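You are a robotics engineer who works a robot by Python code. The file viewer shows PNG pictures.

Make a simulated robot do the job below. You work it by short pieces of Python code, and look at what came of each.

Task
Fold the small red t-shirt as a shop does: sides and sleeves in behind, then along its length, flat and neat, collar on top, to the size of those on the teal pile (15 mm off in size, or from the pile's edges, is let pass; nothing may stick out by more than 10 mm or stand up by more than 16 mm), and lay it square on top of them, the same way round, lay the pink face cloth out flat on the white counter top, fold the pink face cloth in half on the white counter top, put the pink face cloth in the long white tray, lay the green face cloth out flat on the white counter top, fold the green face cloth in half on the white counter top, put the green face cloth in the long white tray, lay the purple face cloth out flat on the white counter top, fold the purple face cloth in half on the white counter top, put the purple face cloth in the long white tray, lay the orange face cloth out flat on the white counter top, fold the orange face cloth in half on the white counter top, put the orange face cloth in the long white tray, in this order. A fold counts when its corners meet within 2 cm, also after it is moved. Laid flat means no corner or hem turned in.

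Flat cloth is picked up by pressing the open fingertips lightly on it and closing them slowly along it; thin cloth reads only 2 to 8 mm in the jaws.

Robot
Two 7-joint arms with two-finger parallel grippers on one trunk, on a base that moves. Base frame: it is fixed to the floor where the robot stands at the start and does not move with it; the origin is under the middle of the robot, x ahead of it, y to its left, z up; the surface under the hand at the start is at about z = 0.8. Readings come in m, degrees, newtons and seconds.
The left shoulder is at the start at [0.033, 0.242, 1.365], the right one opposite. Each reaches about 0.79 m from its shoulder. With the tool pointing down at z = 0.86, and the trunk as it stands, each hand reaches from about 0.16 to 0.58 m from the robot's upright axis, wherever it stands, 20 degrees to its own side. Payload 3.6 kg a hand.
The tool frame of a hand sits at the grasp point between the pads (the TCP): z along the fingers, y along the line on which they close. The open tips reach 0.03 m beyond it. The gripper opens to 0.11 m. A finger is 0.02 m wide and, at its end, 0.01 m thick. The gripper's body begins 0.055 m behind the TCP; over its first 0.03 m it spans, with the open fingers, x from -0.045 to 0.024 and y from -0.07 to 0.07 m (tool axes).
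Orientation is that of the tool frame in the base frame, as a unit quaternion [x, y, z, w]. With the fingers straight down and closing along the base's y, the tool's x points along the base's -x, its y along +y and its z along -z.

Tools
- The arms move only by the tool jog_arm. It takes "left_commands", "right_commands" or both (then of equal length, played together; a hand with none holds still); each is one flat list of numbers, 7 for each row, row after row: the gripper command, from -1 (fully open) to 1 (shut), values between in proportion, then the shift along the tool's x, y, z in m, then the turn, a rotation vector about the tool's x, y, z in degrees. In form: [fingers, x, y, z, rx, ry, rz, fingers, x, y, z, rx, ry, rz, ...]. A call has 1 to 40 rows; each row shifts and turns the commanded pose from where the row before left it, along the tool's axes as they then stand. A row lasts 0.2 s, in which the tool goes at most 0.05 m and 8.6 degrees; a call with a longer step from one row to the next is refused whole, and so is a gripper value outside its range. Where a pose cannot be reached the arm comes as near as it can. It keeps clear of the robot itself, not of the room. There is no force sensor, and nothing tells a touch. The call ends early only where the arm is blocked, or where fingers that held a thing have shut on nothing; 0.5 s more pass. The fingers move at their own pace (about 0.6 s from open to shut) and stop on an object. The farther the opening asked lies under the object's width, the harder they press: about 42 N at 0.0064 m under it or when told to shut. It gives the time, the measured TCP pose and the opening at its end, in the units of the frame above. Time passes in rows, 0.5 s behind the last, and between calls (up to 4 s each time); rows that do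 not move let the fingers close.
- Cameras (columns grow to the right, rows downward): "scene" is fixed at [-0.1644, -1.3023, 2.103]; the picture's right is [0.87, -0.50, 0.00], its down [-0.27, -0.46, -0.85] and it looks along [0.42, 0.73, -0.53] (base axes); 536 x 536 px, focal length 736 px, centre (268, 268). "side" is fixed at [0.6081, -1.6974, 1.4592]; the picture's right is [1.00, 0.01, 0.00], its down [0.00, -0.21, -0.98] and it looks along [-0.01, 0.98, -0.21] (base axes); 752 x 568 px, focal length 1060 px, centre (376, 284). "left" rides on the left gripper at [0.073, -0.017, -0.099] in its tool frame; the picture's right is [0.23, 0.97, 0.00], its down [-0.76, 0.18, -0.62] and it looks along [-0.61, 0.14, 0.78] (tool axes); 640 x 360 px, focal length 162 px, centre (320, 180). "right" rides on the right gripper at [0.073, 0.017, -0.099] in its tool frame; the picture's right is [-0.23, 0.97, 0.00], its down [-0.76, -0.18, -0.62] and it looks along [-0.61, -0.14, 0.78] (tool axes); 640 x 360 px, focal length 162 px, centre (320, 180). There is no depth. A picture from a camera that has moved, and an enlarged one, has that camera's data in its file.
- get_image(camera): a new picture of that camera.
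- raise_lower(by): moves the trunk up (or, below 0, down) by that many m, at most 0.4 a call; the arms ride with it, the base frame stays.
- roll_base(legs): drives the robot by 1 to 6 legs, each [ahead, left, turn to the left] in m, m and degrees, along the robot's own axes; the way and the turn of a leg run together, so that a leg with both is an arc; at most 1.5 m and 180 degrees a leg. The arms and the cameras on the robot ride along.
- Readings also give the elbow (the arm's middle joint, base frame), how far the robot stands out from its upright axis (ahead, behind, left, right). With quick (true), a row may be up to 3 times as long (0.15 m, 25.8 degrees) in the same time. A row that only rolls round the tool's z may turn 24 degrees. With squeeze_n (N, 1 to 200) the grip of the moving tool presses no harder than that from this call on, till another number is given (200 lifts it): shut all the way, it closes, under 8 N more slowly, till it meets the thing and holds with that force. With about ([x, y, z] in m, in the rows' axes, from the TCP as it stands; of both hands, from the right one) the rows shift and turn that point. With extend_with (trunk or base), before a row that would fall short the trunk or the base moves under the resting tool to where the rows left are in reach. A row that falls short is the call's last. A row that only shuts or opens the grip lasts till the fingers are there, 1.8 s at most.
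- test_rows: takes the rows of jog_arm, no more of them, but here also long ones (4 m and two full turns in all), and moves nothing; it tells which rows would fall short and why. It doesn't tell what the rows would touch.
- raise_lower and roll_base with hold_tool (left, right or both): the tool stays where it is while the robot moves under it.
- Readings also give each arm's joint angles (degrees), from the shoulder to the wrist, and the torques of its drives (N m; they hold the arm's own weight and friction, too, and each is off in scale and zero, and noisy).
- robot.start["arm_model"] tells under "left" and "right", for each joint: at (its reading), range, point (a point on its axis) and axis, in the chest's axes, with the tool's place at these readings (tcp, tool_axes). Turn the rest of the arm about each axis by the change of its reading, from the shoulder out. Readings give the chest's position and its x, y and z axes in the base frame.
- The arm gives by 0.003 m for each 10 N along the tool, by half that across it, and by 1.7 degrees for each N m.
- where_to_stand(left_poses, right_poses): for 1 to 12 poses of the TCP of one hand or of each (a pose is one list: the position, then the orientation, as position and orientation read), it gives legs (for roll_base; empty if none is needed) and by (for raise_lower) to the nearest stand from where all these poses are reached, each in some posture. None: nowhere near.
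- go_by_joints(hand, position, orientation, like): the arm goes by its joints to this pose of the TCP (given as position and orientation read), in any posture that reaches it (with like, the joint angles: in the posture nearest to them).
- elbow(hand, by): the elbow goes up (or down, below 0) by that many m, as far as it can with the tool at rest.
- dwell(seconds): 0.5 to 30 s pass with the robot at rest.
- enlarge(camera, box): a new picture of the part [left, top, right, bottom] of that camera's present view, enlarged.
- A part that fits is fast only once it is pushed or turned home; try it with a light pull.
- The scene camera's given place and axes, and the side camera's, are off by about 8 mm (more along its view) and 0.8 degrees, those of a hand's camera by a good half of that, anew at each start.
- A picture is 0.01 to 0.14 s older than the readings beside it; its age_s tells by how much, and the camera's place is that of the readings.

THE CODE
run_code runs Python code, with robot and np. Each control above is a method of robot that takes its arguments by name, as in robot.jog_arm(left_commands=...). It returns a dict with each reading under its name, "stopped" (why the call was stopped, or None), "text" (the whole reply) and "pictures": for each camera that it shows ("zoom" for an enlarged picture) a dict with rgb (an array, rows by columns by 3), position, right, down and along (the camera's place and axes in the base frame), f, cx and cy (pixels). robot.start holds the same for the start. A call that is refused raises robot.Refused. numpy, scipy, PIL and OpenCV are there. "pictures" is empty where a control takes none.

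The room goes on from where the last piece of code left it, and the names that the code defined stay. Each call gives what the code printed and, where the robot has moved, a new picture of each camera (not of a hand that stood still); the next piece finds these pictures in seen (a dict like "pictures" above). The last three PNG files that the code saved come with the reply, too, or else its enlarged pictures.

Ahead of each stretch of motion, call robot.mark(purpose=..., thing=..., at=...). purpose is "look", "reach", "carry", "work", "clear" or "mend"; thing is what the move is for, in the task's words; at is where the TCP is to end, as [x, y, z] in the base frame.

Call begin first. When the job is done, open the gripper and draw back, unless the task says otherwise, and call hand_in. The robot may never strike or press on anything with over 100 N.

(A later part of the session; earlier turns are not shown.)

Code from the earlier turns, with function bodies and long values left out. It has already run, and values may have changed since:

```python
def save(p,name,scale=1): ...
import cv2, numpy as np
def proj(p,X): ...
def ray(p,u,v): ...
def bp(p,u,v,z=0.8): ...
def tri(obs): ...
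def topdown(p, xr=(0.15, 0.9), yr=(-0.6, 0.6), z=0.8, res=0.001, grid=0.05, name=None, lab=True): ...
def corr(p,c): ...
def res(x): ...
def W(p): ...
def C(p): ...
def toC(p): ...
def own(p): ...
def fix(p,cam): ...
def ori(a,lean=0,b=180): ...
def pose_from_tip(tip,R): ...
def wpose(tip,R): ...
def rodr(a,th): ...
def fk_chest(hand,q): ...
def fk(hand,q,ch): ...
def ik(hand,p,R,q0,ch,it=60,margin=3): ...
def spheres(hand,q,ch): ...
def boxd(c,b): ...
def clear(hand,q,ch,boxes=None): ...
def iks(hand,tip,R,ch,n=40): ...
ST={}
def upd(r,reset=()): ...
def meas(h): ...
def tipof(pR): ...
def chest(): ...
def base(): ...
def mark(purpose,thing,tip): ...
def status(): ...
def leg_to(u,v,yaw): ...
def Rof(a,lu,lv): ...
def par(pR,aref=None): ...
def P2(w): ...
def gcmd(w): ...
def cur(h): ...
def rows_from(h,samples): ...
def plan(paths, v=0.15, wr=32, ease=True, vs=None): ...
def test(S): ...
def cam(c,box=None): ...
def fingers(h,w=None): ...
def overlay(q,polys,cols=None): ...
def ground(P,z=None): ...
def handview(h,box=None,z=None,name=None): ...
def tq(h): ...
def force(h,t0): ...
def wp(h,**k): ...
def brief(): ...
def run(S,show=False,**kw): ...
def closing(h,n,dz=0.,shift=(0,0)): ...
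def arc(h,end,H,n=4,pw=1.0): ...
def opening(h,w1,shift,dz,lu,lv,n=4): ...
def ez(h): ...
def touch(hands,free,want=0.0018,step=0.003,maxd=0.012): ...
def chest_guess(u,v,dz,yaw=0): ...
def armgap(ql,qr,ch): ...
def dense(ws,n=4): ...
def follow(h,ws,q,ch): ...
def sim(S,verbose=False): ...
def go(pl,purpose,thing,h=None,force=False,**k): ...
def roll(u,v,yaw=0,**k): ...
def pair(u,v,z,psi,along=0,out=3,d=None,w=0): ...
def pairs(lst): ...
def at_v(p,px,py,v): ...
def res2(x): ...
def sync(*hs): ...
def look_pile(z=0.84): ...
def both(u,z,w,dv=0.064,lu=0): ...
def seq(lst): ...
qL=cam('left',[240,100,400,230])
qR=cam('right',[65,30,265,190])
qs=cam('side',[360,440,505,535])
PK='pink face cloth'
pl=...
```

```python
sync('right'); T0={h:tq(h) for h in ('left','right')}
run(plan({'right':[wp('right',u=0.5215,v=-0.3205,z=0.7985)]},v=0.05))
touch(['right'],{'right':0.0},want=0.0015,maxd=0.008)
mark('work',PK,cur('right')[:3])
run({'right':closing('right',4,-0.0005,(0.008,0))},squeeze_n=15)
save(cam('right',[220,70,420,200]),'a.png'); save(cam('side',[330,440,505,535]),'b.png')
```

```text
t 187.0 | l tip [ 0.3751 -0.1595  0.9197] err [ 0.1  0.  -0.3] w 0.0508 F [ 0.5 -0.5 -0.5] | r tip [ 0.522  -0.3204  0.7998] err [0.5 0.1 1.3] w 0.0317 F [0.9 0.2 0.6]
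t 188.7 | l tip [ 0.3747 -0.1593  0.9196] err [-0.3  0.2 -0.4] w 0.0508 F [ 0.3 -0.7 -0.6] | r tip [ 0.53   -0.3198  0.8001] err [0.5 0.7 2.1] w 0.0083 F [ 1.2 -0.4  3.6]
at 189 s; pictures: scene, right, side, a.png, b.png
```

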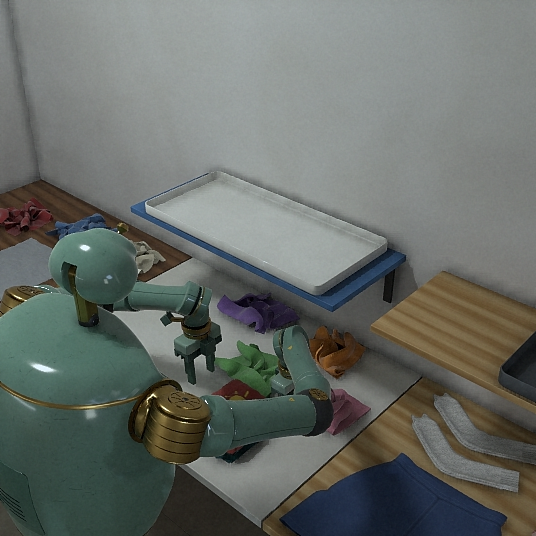

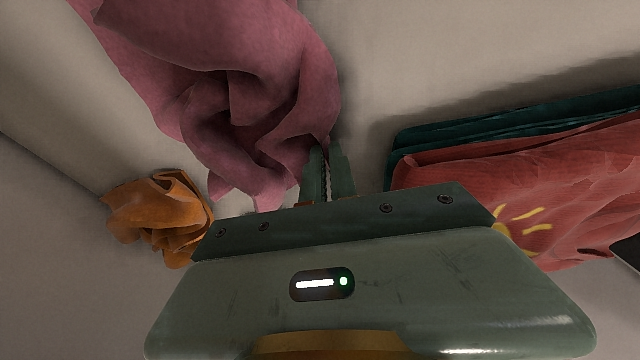

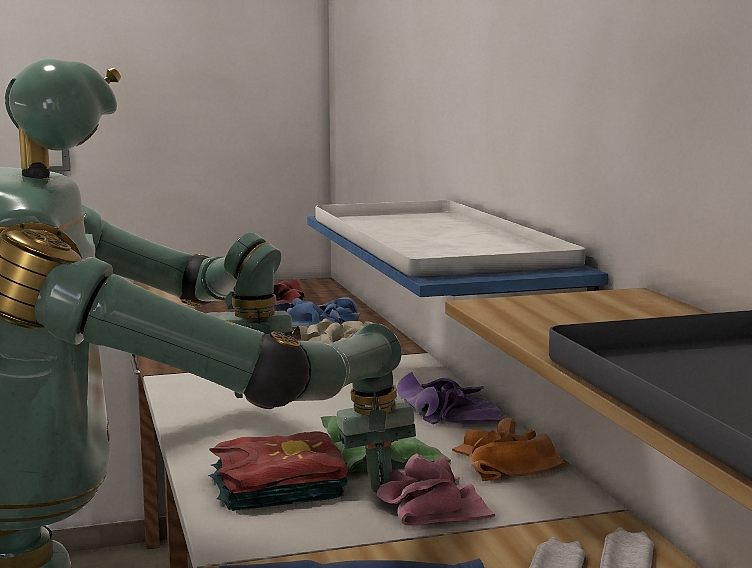

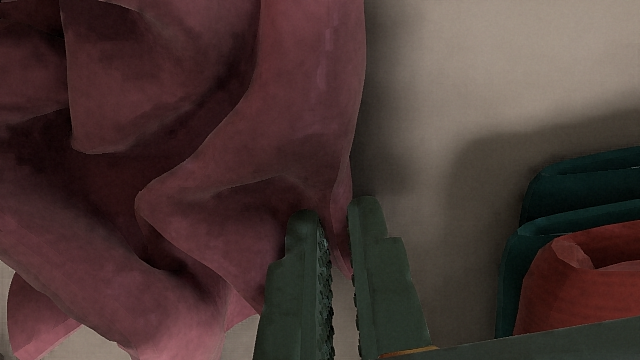

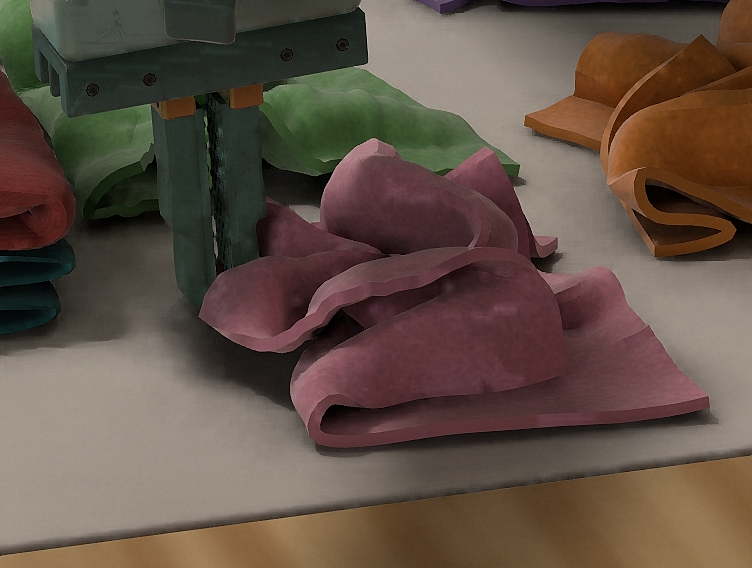

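```python
pl={'right':[[0.526,-0.35,0.855,-90,-8,0,0],[0.505,-0.41,0.95,-90,-14,0,0],[0.49,-0.435,1.07,-88,-14,0,0],[0.475,-0.425,1.17,-80,-10,0,0],[0.455,-0.39,1.225,-70,-4,0,0]]}
S=plan(pl,v=0.15); sim(S,True); test(S);
```

```text
right [  0.5292  -0.3263   0.8102 -90.0778  -5.0528   0.1045   0.    ] [  75.   19.  -84.   75. -144.   96.  117.] 0.047 0.0
right [  0.5281  -0.3372   0.8316 -90.0267  -6.4703   0.0358   0.    ] [  76.   22.  -84.   80. -144.   97.  118.] 0.035 0.0
right [  0.5261  -0.3497   0.8545 -90.      -7.9701   0.       0.    ] [  78.   26.  -83.   86. -145.   99.  118.] 0.028 0.0
right [  0.5221  -0.3642   0.8764 -90.      -9.6641   0.       0.    ] [  80.   30.  -83.   91. -145.  100.  119.] 0.03 0.0
right [  0.5164  -0.3812   0.8998 -90.     -11.6519   0.       0.    ] [  82.   34.  -82.   97. -145.  102.  120.] 0.04 0.0
right [  0.5102  -0.3976   0.9245 -90.     -13.3063   0.       0.    ] [  84.   38.  -82.  102. -145.  104.  120.] 0.052 0.0
right [  0.505   -0.41     0.9499 -90.     -14.       0.       0.    ] [  87.   41.  -81.  105. -144.  106.  119.] 0.037 0.0
right [  0.5011  -0.4189   0.9765 -89.8672 -14.       0.       0.    ] [  90.   43.  -80.  107. -142.  108.  117.] 0.024 0.0
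right [  0.4978  -0.4265   1.0044 -89.4981 -14.       0.       0.    ] [  93.   44.  -79.  108. -140.  111.  114.] 0.024 0.0
right [  0.4945  -0.4321   1.0329 -88.9386 -14.       0.       0.    ] [  97.   45.  -79.  108. -138.  114.  112.] 0.03 0.0
right [  0.4911  -0.4348   1.0614 -88.2349 -14.       0.       0.    ] [ 101.   45.  -78.  108. -136.  117.  109.] 0.046 0.0
right [  0.4873  -0.4346   1.0904 -87.1288 -13.7527   0.       0.    ] [ 105.   45.  -78.  106. -134.  121.  106.] 0.067 0.0
right [  0.4834  -0.4327   1.1208 -85.0039 -12.7259   0.       0.    ] [ 110.   43.  -79.  104. -132.  124.  101.] 0.083 0.0
right [  0.4791  -0.4292   1.1495 -82.3162 -11.2677   0.       0.    ] [ 114.   42.  -80.  101. -129.  128.   95.] 0.102 0.0
right [  0.4741  -0.424    1.1734 -79.5574  -9.758    0.       0.    ] [ 118.   40.  -81.   97. -127.  131.   90.] 0.119 0.0
right [  0.4671  -0.4129   1.1957 -76.0123  -7.692    0.       0.    ] [ 122.   37.  -82.   94. -125.  134.   85.] 0.137 0.0
right [  0.4597  -0.3992   1.2149 -72.3036  -5.4325   0.       0.    ] [ 125.   34.  -84.   90. -123.  137.   79.] 0.152 0.0
right [  0.455  -0.39    1.225 -70.     -4.      0.      0.   ] [ 127.   32.  -85.   88. -122.  139.   76.] 0.16 0.0
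 sim right 18 rows; end q [ 127.   32.  -85.   88. -122.  139.   76.] min clr 0.024@8 max err 0.0000@0
 gap 0.088@0
 test: every row is in reach
at 189 s; pictures: scene, side
```

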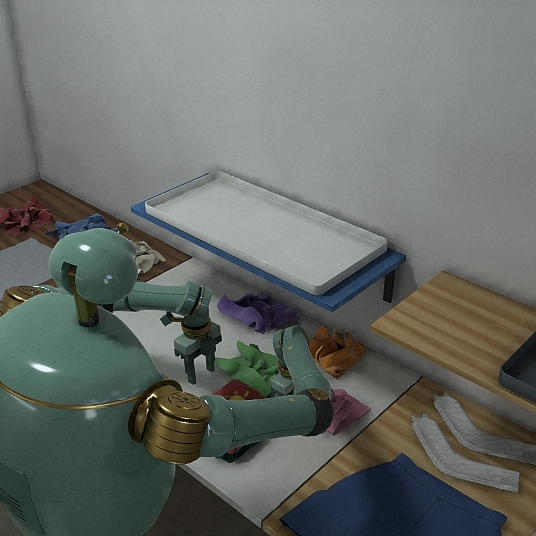

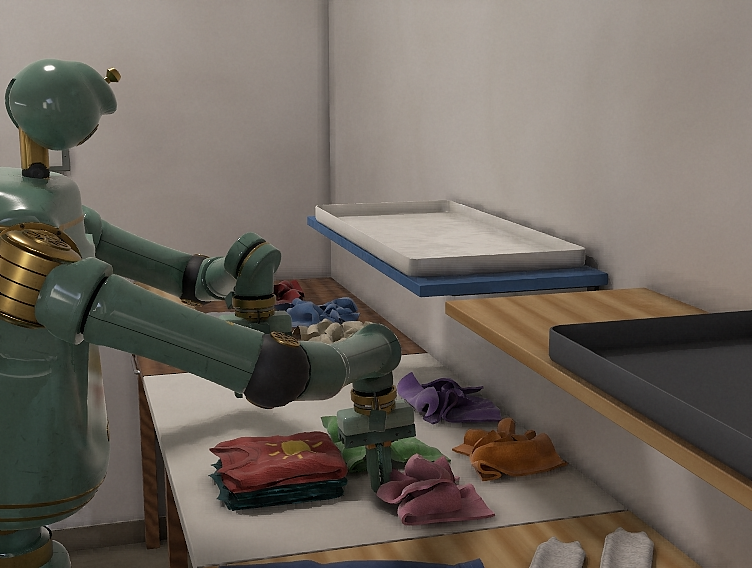

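```python
pl['right'][-1]=[0.465,-0.415,1.215,-75,-6,0,0]
go(pl,'carry',PK,v=0.15)
save(cam('side',[180,200,500,520]),'b.png'); save(cam('scene',[220,230,420,460]),'a.png'); save(cam('left',[120,60,520,285]),'c.png')
```

```text
sim right 17 rows; end q [ 125.   36.  -84.   90. -124.  137.   80.] min clr 0.024@7 max err 0.0000@0
 gap 0.088@0
 test: every row is in reach
t 192.9 | l tip [ 0.3748 -0.1597  0.9196] err [-0.2 -0.2 -0.4] w 0.0508 F [ 0.8 -2.5 -1.7] | r tip [ 0.4669 -0.4155  1.2161] err [ 1.9 -0.5  1.1] w 0.0047 F [-10.8  -3.2   3.7]
at 193 s; pictures: scene, right, side, b.png, a.png, c.png
```

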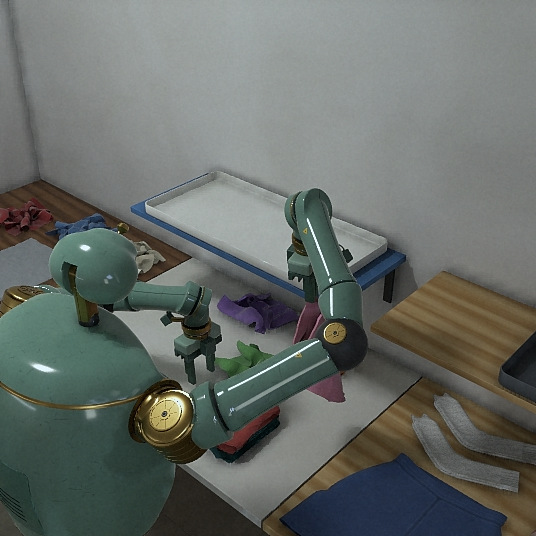

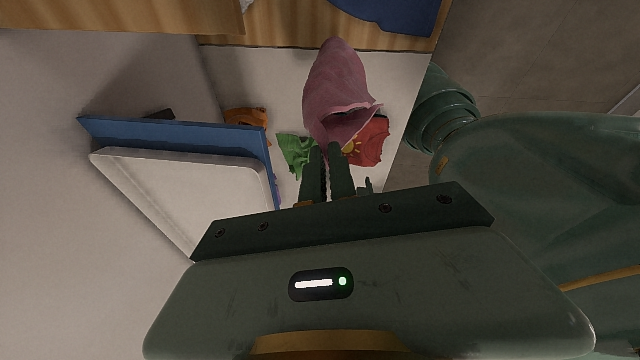

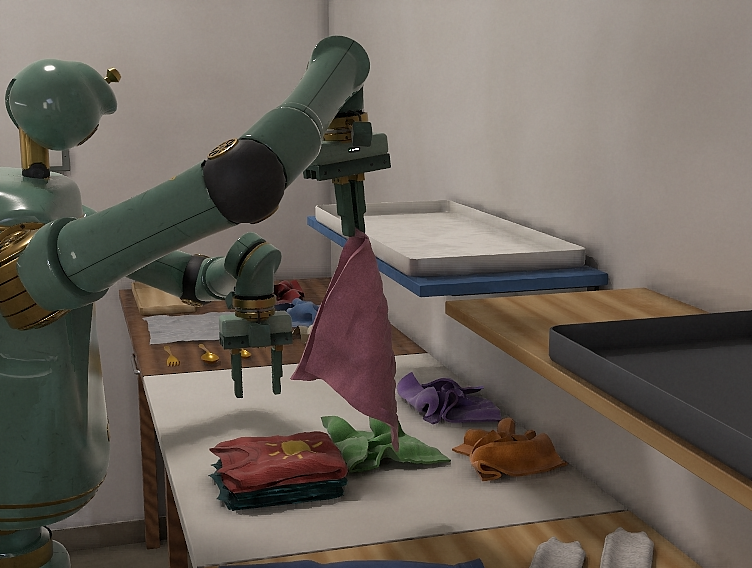

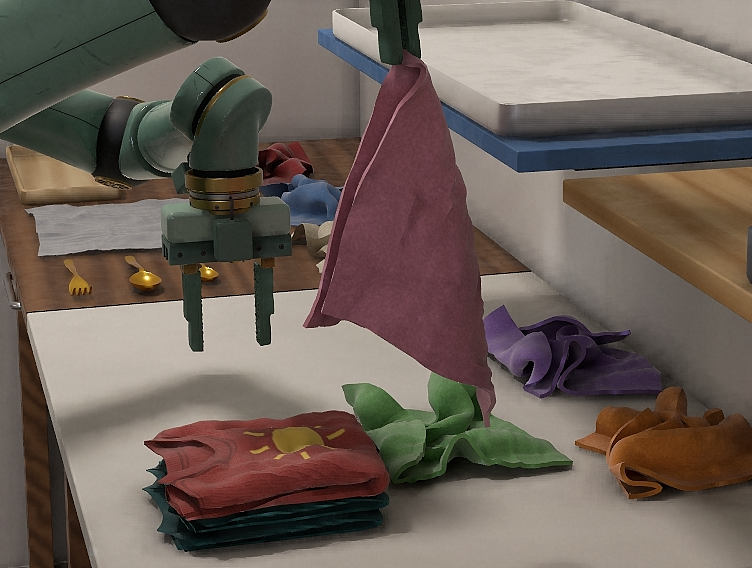

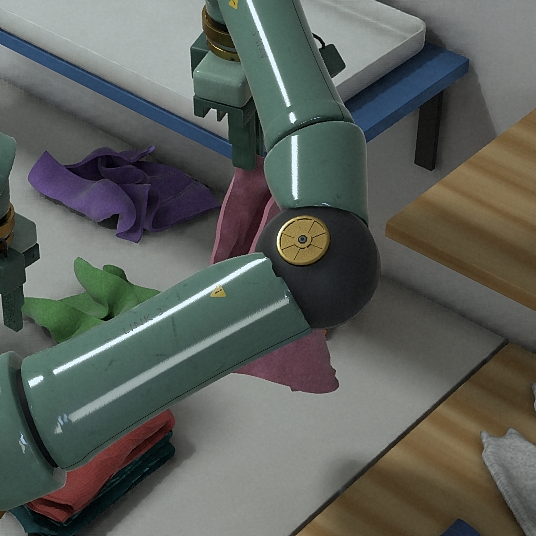

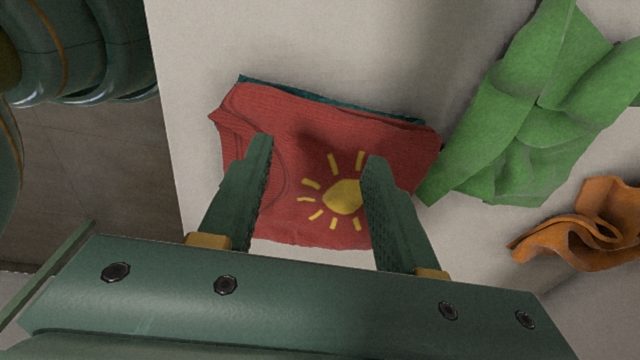

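```python
print(status())
q=cam('scene'); save(q,'a.png',2)
q2=cam('side'); save(q2,'b.png',1.5)
```

```text
t 192.9 base [-0.02 -0.22 -1.2 ] chest [ 0.0307 -0.2224  1.1962] stopped None
left tip [ 0.3748 -0.1597  0.9196] err [-0.2 -0.2 -0.4] w 0.0508 q [68.7, 24.9, -68.3, 116.5, 119.6, -135.1, 44.5] tq [13.57, 1.89, 5.29, 2.7, -0.21, 0.12, -0.05] clr 0.138
right tip [ 0.4669 -0.4155  1.2161] err [ 1.9 -0.5  1.1] w 0.0047 q [125.5, 35.4, -84.4, 89.0, -124.0, 137.8, 79.1] tq [12.41, -1.03, 7.15, -2.96, -0.09, -0.09, 0.09] clr 0.153
None
at 198 s; pictures: a.png, b.png
```

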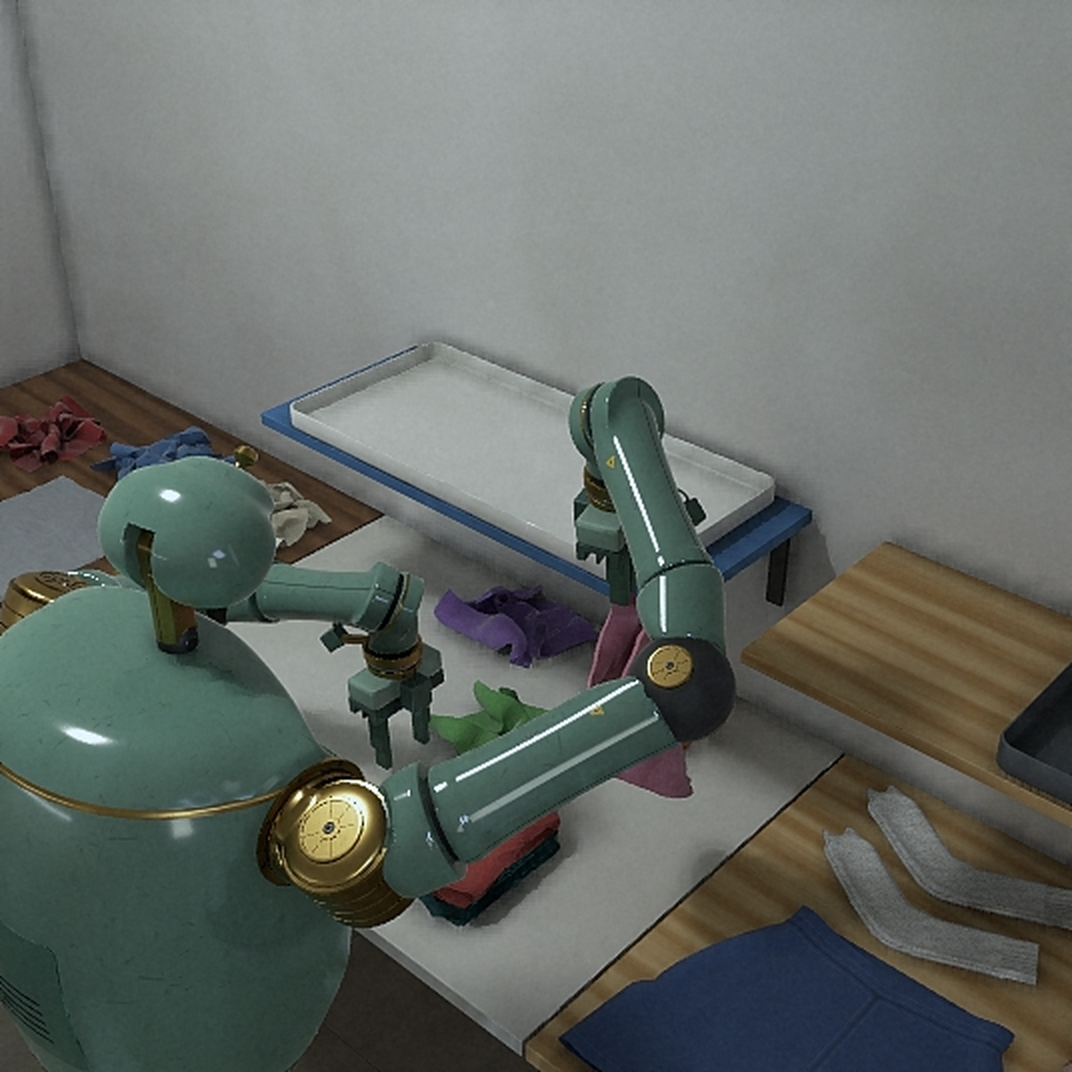

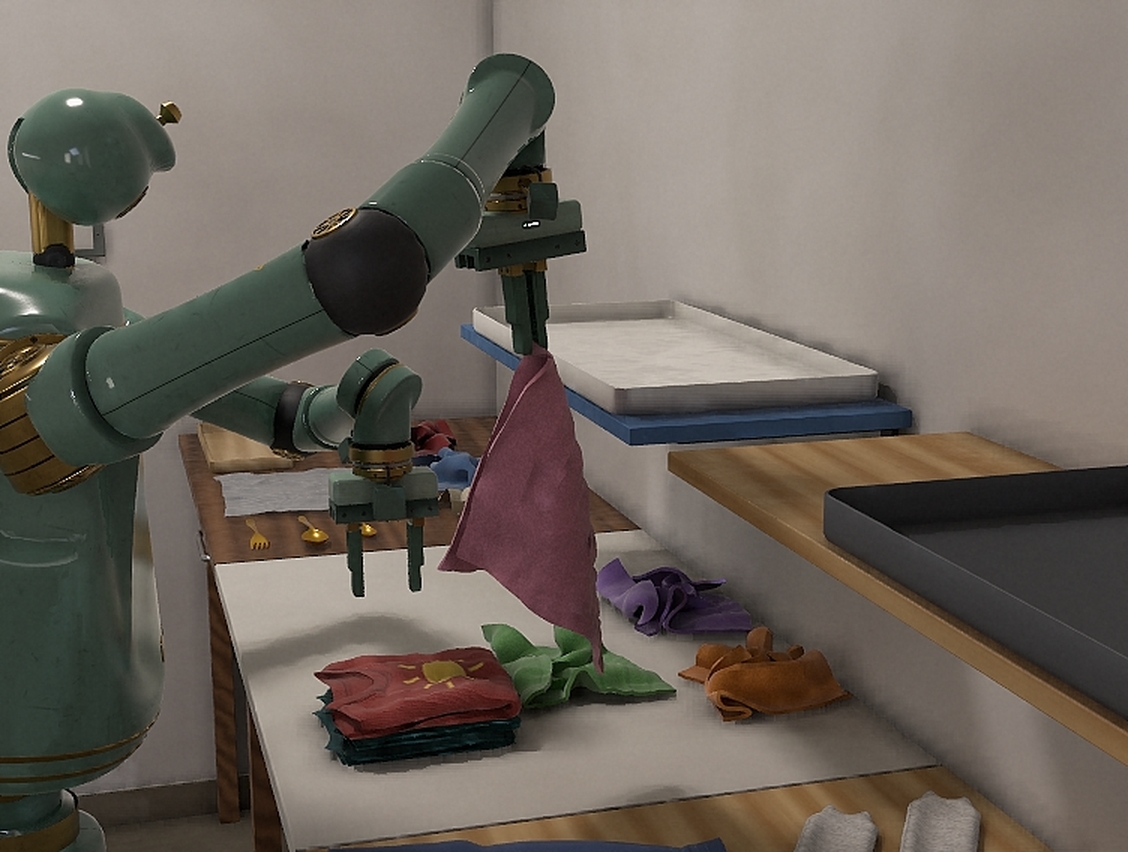

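```python
qL=cam('left'); save(qL,'a.png',2)
qR=cam('right'); save(qR,'b.png',2)
qs=cam('side',[270,210,430,460]); save(qs,'c.png',1)
import inspect
print(qs['rgb'].shape)
```

```text
(568, 752, 3)
at 200 s; pictures: a.png, b.png, c.png
```

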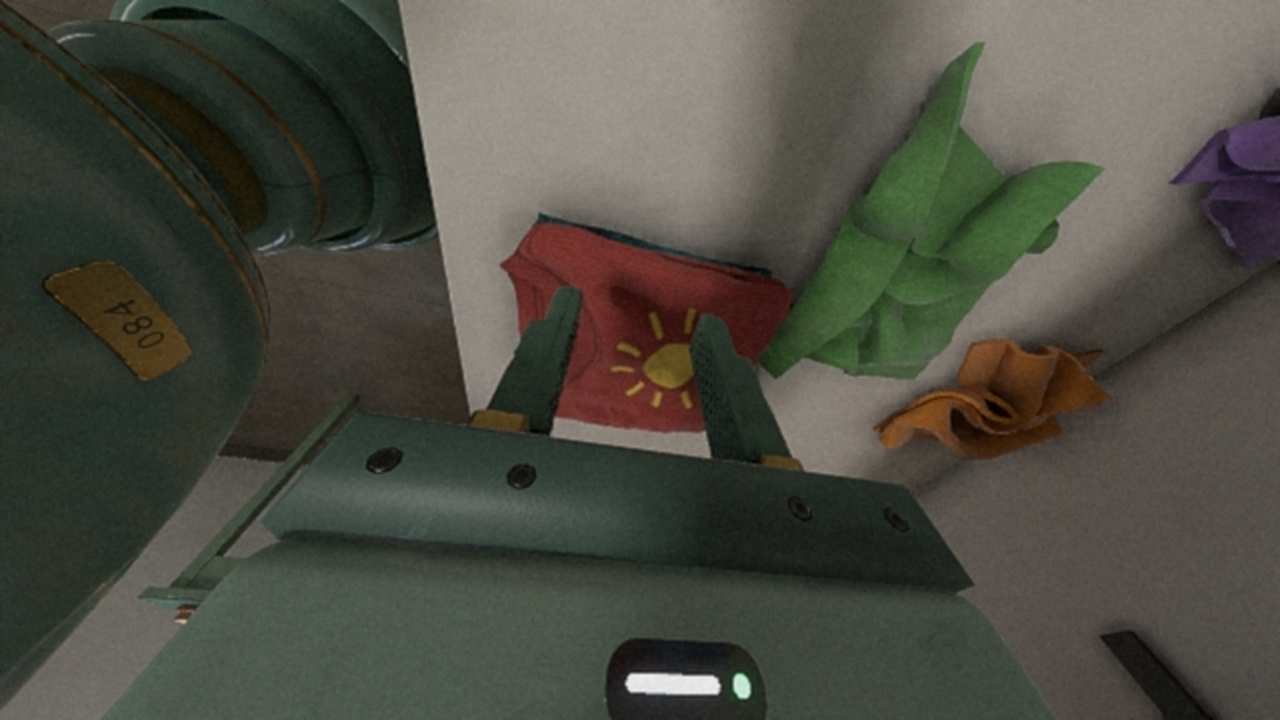

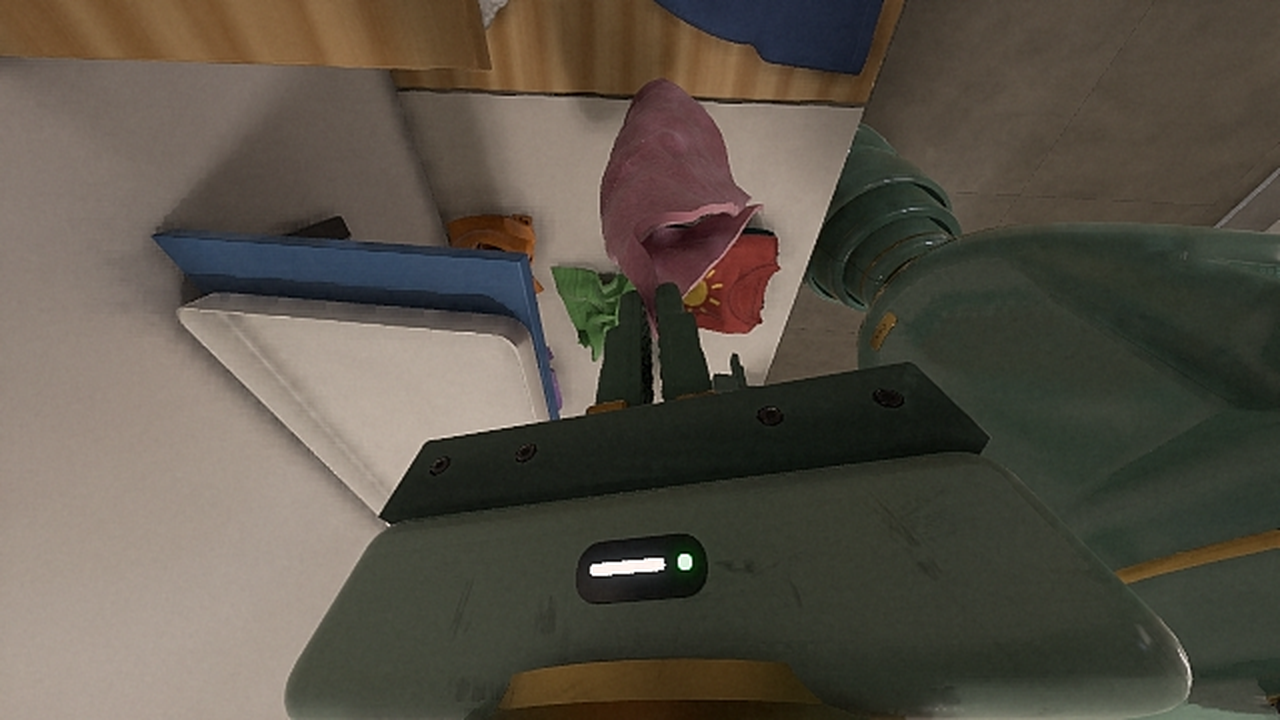

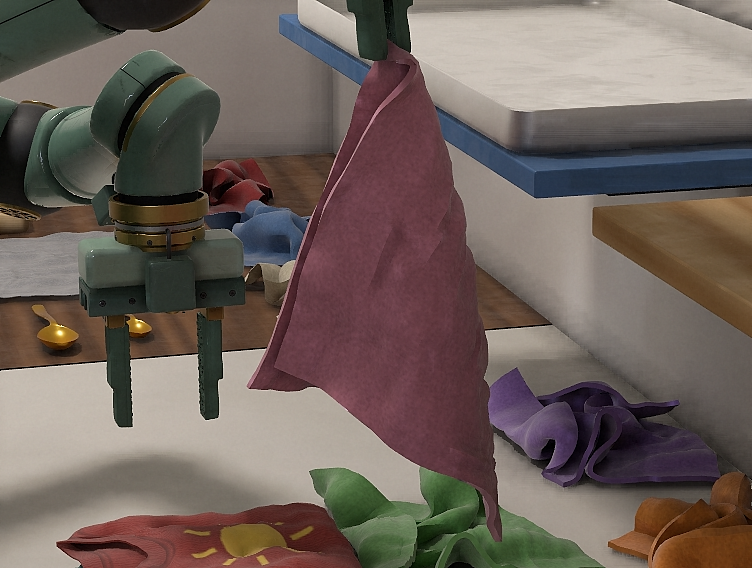

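```python
qR=cam('right',[290,30,400,165]); save(qR,'a.png',1.5)
qs=cam('side',[270,330,360,400]); save(qs,'b.png',1)
qc=cam('scene',[270,290,370,410]); save(qc,'c.png',1.5)
print(qR['rgb'].shape,qs['rgb'].shape,qc['rgb'].shape)
```

```text
(360, 640, 3) (568, 752, 3) (536, 536, 3)
at 200 s; pictures: a.png, b.png, c.png
```

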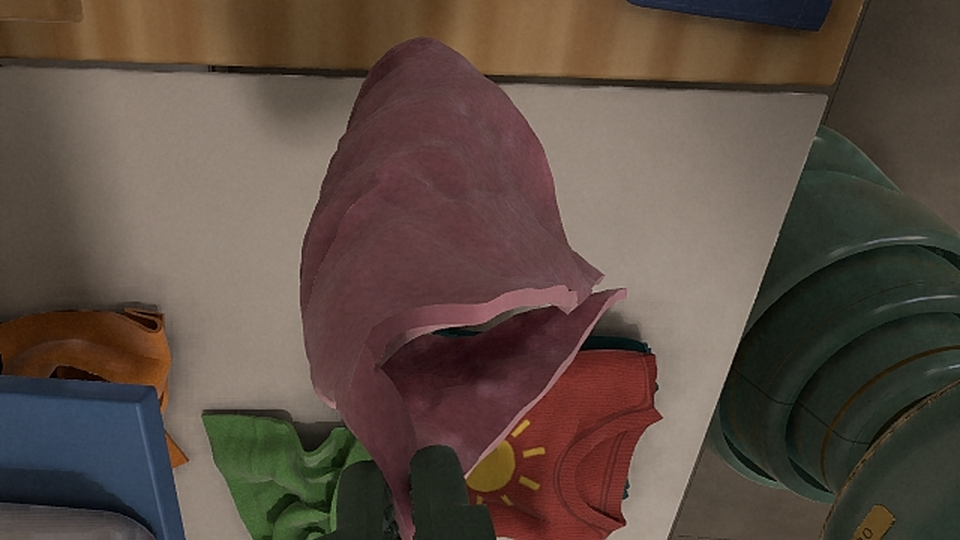

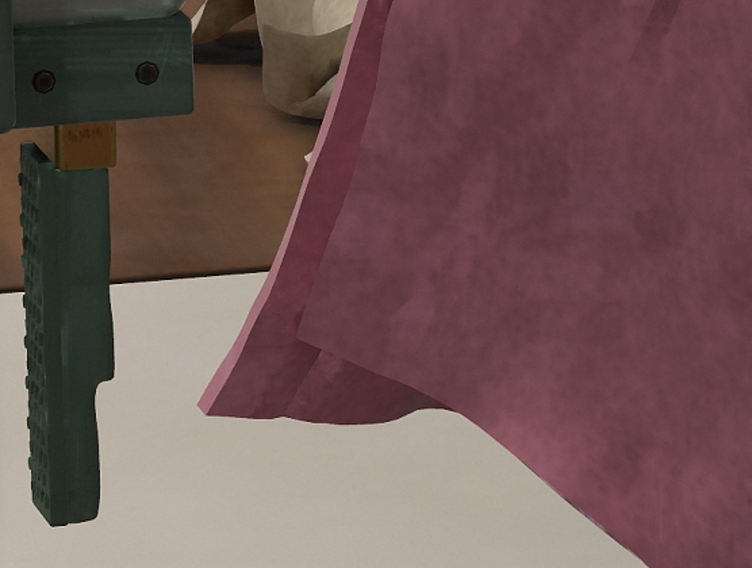

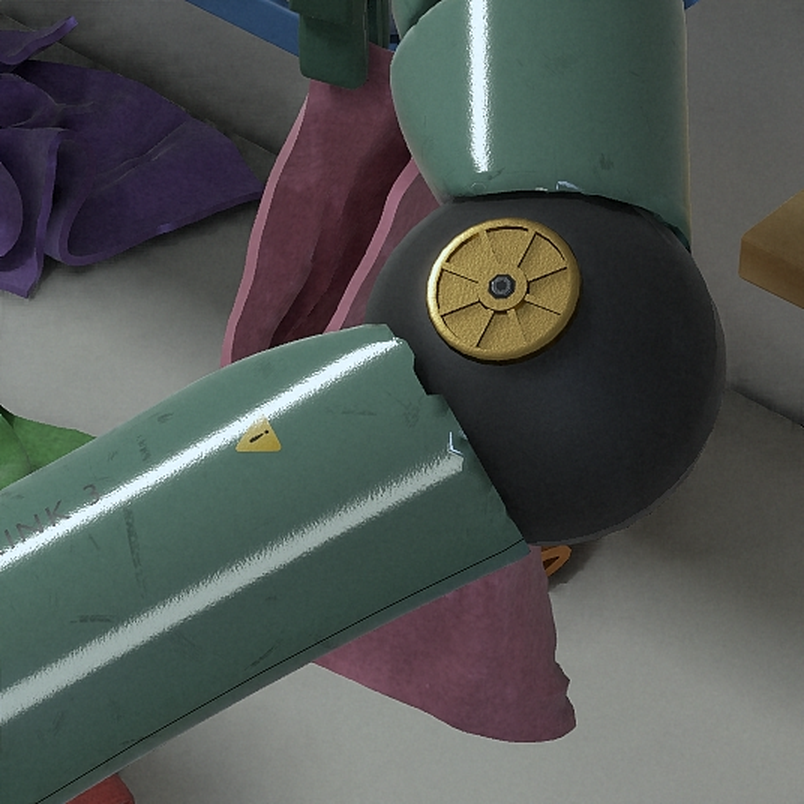

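```python
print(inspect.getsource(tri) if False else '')
P4=tri([(qR,622/1.5,292/1.5),(qs,203,410)]); print(P4)
P3=tri([(qR,603/1.5,277/1.5),(qs,298,340)]); print(P3)
P3b=tri([(qR,575/1.5,297/1.5),(qs,298,340)]); print(P3b)
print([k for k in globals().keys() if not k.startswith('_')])
```

```text
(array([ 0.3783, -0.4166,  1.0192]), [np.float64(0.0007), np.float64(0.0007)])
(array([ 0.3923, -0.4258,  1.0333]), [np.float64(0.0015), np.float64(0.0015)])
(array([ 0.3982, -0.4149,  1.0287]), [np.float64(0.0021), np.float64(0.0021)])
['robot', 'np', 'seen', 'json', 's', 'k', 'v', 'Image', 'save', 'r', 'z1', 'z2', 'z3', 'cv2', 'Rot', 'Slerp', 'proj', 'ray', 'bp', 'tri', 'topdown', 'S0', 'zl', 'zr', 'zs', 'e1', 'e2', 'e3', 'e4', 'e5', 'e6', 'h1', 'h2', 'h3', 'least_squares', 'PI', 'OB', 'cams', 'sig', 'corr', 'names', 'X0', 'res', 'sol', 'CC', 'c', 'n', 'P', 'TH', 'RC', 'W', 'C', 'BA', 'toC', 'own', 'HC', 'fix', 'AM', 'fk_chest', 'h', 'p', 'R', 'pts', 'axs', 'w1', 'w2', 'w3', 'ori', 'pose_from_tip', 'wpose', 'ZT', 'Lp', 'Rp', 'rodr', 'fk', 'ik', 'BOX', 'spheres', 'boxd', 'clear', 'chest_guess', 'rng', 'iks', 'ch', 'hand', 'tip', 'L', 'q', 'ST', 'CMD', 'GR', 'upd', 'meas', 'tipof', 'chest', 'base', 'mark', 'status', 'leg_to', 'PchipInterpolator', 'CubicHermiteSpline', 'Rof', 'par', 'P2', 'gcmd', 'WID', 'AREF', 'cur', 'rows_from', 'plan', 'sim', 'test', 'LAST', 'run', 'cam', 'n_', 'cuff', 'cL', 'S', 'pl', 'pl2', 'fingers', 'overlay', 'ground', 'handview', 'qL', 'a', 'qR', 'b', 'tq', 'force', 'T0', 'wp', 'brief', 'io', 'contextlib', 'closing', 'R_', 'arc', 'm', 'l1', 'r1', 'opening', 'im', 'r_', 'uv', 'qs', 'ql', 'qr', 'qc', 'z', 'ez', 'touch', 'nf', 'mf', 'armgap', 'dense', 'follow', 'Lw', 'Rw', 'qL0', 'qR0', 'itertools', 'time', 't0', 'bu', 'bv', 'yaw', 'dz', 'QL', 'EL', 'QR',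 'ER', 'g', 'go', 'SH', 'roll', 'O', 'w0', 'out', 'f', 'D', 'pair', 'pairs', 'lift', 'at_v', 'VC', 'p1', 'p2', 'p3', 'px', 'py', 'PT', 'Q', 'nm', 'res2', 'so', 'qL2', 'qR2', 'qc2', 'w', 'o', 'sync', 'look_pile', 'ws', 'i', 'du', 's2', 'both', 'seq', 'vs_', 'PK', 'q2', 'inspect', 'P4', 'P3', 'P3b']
at 200 s; pictures: none, as the robot has not moved
```

```python
for h in ['left','right']:
    print(h,np.round(robot.start['arm_model'][h]['range'],0).tolist())
print(ST.keys())
ch=chest_guess(-0.09,0.14,-0.17)
print(ch)
qR0=np.array(ST['right']['joints'] if 'right' in ST and 'joints' in ST['right'] else [125.5,35.4,-84.4,89,-124,137.8,79.1])
qL0=np.array([68.7,24.9,-68.3,116.5,119.6,-135.1,44.5])
ws=[[0.397,-0.055,1.216,-75,-6,0,0],[0.47,0.0,1.17,-120,-6,0,0]]
print(follow('right',dense(ws),qR0,ch))
```

```text
left [[-66.0, 170.0], [-23.0, 147.0], [-147.0, 147.0], [2.0, 144.0], [-164.0, 164.0], [-164.0, 164.0], [-172.0, 172.0]]
right [[-66.0, 170.0], [-23.0, 147.0], [-147.0, 147.0], [2.0, 144.0], [-164.0, 164.0], [-164.0, 164.0], [-172.0, 172.0]]
dict_keys(['stopped', 't', 'left_position', 'left_orientation', 'left_width', 'left_joint angles', 'left_joint torques', 'left_elbow', 'right_position', 'right_orientation', 'right_width', 'right_joint angles', 'right_joint torques', 'right_elbow', 'trunk travel left (down, up)', 'robot x, y, heading', 'stands out', 'chest position', 'chest axes', 'arm_model', 'the left hand was carried 0.032 m aside', "left joints allow a turn about the tool's z of", "right joints allow a turn about the tool's z of"])
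(array([-0.039 ,  0.14  ,  1.1956]), array([[ 0.9903,  0.    ,  0.1392],
       [ 0.    ,  1.    ,  0.    ],
       [-0.1392,  0.    ,  0.9903]]))
(array([[ 122.6794,   33.9682,  -83.2718,   86.9658, -126.9089,  137.4876,   90.4083],
       [ 119.7568,   30.5784,  -81.9858,   83.007 , -129.6801,  136.93  ,  100.9962],
       [ 117.0756,   27.0077,  -80.7676,   78.5055, -132.5479,  136.4029,  111.1574],
       [ 114.6303,   23.2215,  -79.5742,   73.3859, -135.4749,  135.8263,  120.9126]]), array([0., 0., 0., 0.]))
at 200 s; pictures: none, as the robot has not moved
```

```python
def chk(h,ws,q,ch,n=4,pr=True):
    Q_,E_=follow(h,dense(ws,n),q,ch)
    if pr:
        for i in range(n-1,len(Q_),n): print('  ',h,np.round(Q_[i]).astype(int).tolist(),'err %.3f'%E_[max(0,i-n+1):i+1].max(),'clr %.3f'%np.min(clear(h,Q_[i],ch)))
    return Q_,E_
def lean(L_,az): return [L_*np.cos(np.radians(az)),L_*np.sin(np.radians(az))]
for az,a_r,rt in [(135,-120,(0.47,0.0)),(115,-140,(0.45,0.0)),(100,-155,(0.43,0.0))]:
    print('az',az)
    QR,_=chk('right',[[0.397,-0.055,1.216,-75,-6,0,0],[rt[0],rt[1],1.16,a_r,-6,0,0]],qR0,ch)
    d_=np.array([np.cos(np.radians(az)),np.sin(np.radians(az))])
    p4=np.array(rt)+0.08*d_
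    pre=p4+0.05*d_
    QL,_=chk('left',[[0.305,0.2,0.92,90,0,0,0.05],[*pre,1.03,az,*lean(50,az),0.03],[*p4,0.963,az,*lean(50,az),0.03]],qL0,ch)
    print('  gap',armgap(QL[-1],QR[-1],ch))
    Rw=[[rt[0],rt[1],1.16,a_r,-6,0,0],[0.27,0.025,1.06,-110,0,-35,0],[0.40,0.025,0.93,-115,0,-35,0],[0.53,0.025,0.805,-120,*lean(35,-120),0]]
    Lw=[[*p4,0.963,az,*lean(50,az),0],[0.27,0.245,1.06,90,0,10,0],[0.40,0.245,0.93,90,0,10,0],[0.53,0.245,0.805,90,0,5,0]]
    chk('right',Rw,QR[-1],ch); chk('left',Lw,QL[-1],ch)
```

```text
az 135
   right [113, 24, -79, 75, -136, 135, 122] err 0.000 clr 0.097
   left [53, 13, -50, 125, 66, -109, 63] err 0.000 clr 0.179
   left [48, 10, -54, 112, 52, -91, 50] err 0.000 clr 0.156
  gap 0.16103033419622031
   right [62, 48, -36, 133, -117, 109, 151] err 0.000 clr 0.220
   right [57, 39, -48, 101, -125, 97, 133] err 0.000 clr 0.112
   right [54, 24, -48, 68, -134, 72, 124] err 0.000 clr 0.108
   left [85, 35, -58, 128, 147, -135, 51] err 0.000 clr 0.225
   left [60, 22, -45, 99, 117, -142, 22] err 0.000 clr 0.112
   left [66, -2, -35, 37, 67, -108, -34] err 0.000 clr 0.041
az 115
   right [111, 26, -75, 81, -140, 139, 143] err 0.000 clr 0.112
   left [48, 14, -34, 118, 86, -105, 29] err 0.000 clr 0.132
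   left [42, 6, -36, 106, 72, -95, 16] err 0.000 clr 0.127
  gap 0.16457623267138
   right [61, 47, -35, 133, -119, 111, 150] err 0.000 clr 0.220
   right [56, 39, -46, 101, -126, 99, 132] err 0.000 clr 0.112
   right [53, 23, -46, 68, -136, 73, 123] err 0.000 clr 0.108
   left [84, 34, -56, 128, 148, -137, 53] err 0.000 clr 0.225
   left [58, 21, -43, 99, 118, -147, 24] err 0.000 clr 0.112
   left [65, -3, -30, 37, 63, -109, -35] err 0.000 clr 0.041
az 100
   right [109, 27, -72, 87, -143, 144, 159] err 0.000 clr 0.132
   left [51, 13, -28, 106, 102, -110, 11] err 0.000 clr 0.099
   left [44, 4, -30, 98, 88, -103, 0] err 0.000 clr 0.108
  gap 0.16765012517843306
   right [60, 46, -34, 133, -120, 113, 149] err 0.000 clr 0.220
   right [55, 38, -45, 101, -127, 100, 131] err 0.000 clr 0.112
   right [52, 22, -45, 68, -137, 74, 123] err 0.000 clr 0.108
   left [84, 35, -57, 128, 147, -135, 52] err 0.000 clr 0.225
   left [59, 22, -44, 99, 117, -144, 23] err 0.000 clr 0.112
   left [66, -2, -33, 37, 66, -108, -35] err 0.000 clr 0.041
at 200 s; pictures: none, as the robot has not moved
```

```python
mark('carry',PK,[0.43,-0.045,1.216])
r=roll(-0.06,0.14,0)
status()
print(cur('left'),cur('right'))
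```

```text
base [-0.0613  0.1333  0.1   ]
t 202.8 | l tip [0.3326 0.2061 0.9198] err [ 0.1  3.2 -0.2] w 0.0508 F [-0.1 -0.6 -0.7] | r tip [ 0.4301 -0.0475  1.216 ] err [1.8 2.9 1. ] w 0.0047 F [-10.7  -3.5   1.9]
t 202.8 base [-0.061  0.133  0.1  ] chest [-0.0101  0.1365  1.1962] stopped None
left tip [0.3326 0.2061 0.9198] err [ 0.1  3.2 -0.2] w 0.0508 q [68.7, 24.9, -68.3, 116.5, 119.6, -135.1, 44.5] tq [13.55, 1.3, 5.24, 2.48, -0.17, 0.17, -0.09] clr 0.180
right tip [ 0.4301 -0.0475  1.216 ] err [1.8 2.9 1. ] w 0.0047 q [125.5, 35.4, -84.4, 88.9, -124.0, 137.8, 79.1] tq [13.71, -1.29, 6.91, -3.21, -0.07, -0.02, 0.06] clr 0.168
[ 0.3325  0.203   0.92   91.3    -0.0454  1.9995  0.05  ] [  0.4283  -0.0504   1.215  -73.7     -5.9985  -0.1361   0.    ]
at 203 s; pictures: scene, right, left, side
```

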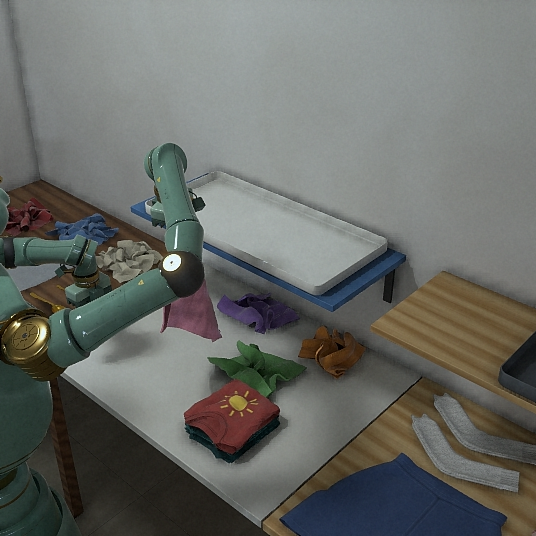

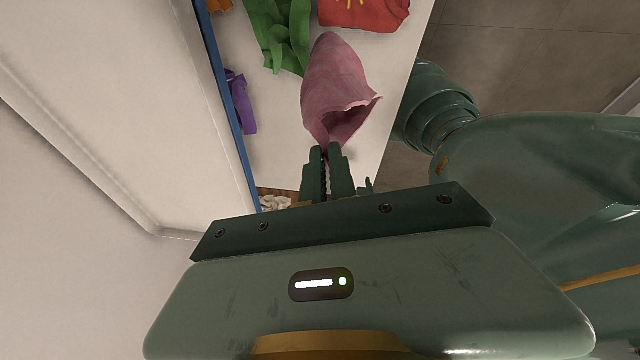

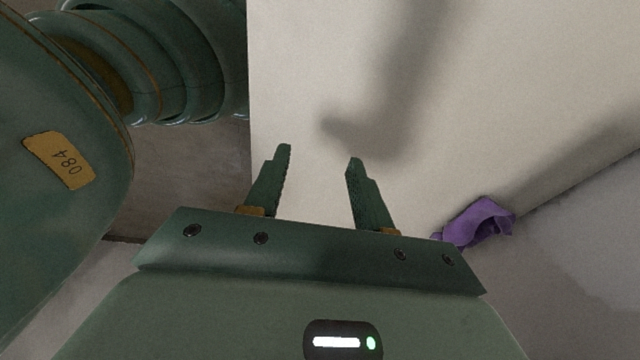

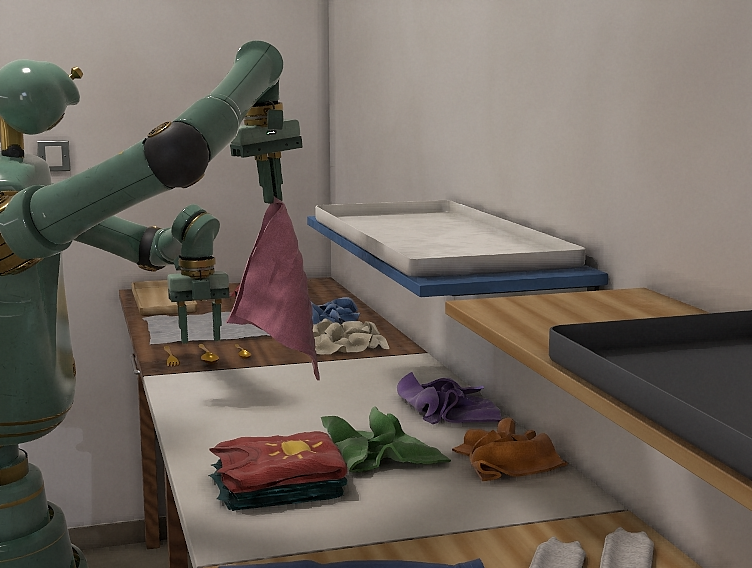

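```python
sync('left','right')
az=125
pl={'right':[wp('right',u=0.44,v=-0.005,z=1.205,a=-103,lu=-5,lv=2),[0.45,0.03,1.19,-131,*lean(6,125),0]],
    'left':[[0.345,0.18,1.0,108,*lean(27,az),0.04],[0.381,0.128,1.05,az,*lean(50,az),0.03]]}
r=go(pl,'reach',PK,h='left',v=0.15,wr=32)
```

```text
sim left 11 rows; end q [  52.   20.  -41.  132.   82. -109.   54.] min clr 0.161@10 max err 0.0000@0
 sim right 11 rows; end q [ 119.   19.  -81.   78. -138.  146.  134.] min clr 0.130@10 max err 0.0000@0
 gap 0.147@10
 test: every row is in reach
t 209.7 | l tip [0.3818 0.1278 1.0493] err [ 0.8 -0.2 -0.7] w 0.0317 F [ 3.8 -0.4  2.2] | r tip [0.4502 0.0293 1.1895] err [ 0.2 -0.7 -0.5] w 0.0043 F [-6.4  0.2 -0.8]
at 210 s; pictures: scene, right, left, side
```

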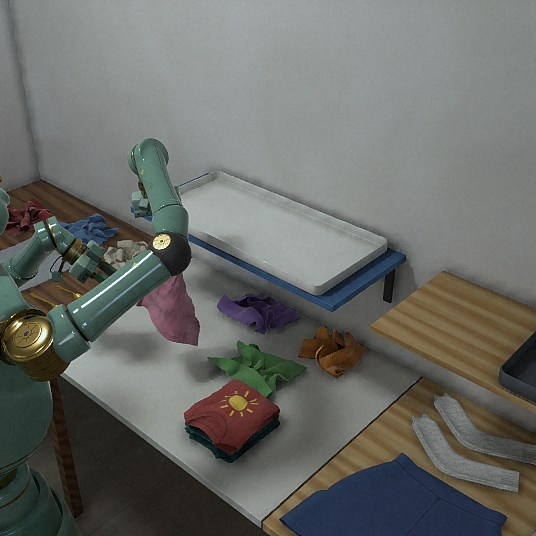

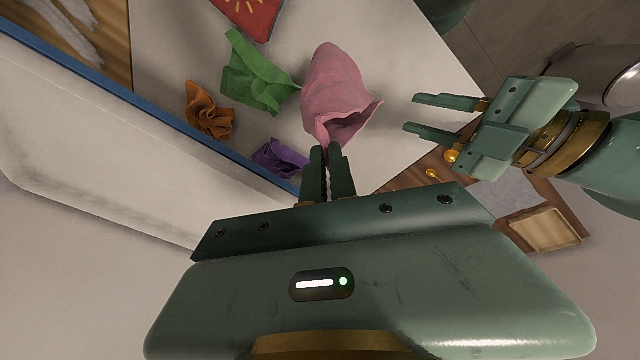

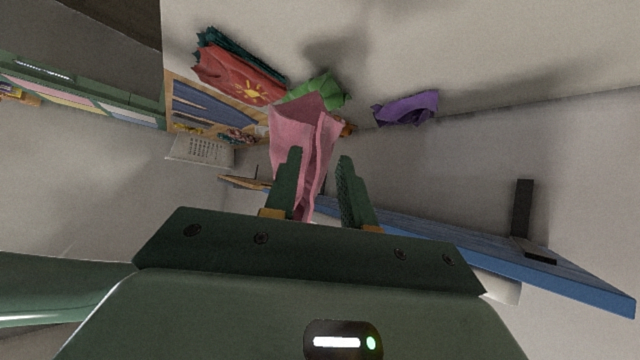

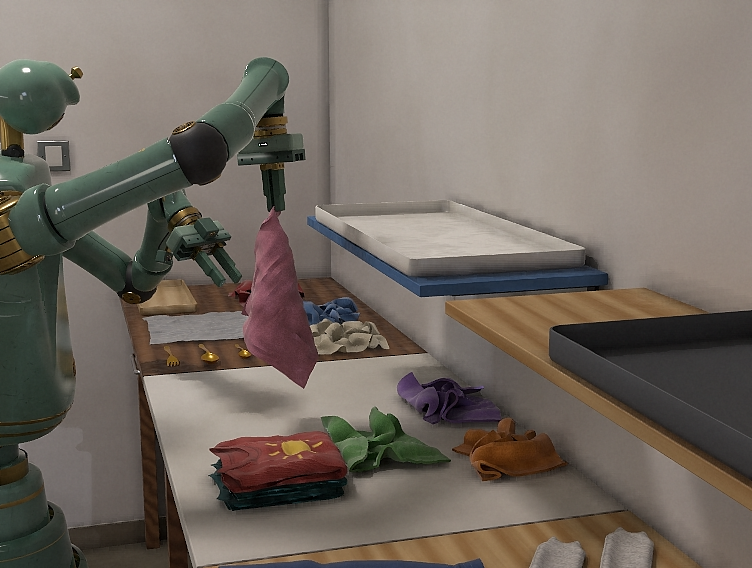

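```python
qL=cam('left',[200,70,440,230]); save(qL,'a.png',2)
qR=cam('right',[290,50,470,160]); save(qR,'b.png',2)
qs=cam('side',[200,200,360,400]); save(qs,'c.png',1.5)
```

```text
at 212 s; pictures: a.png, b.png, c.png
```

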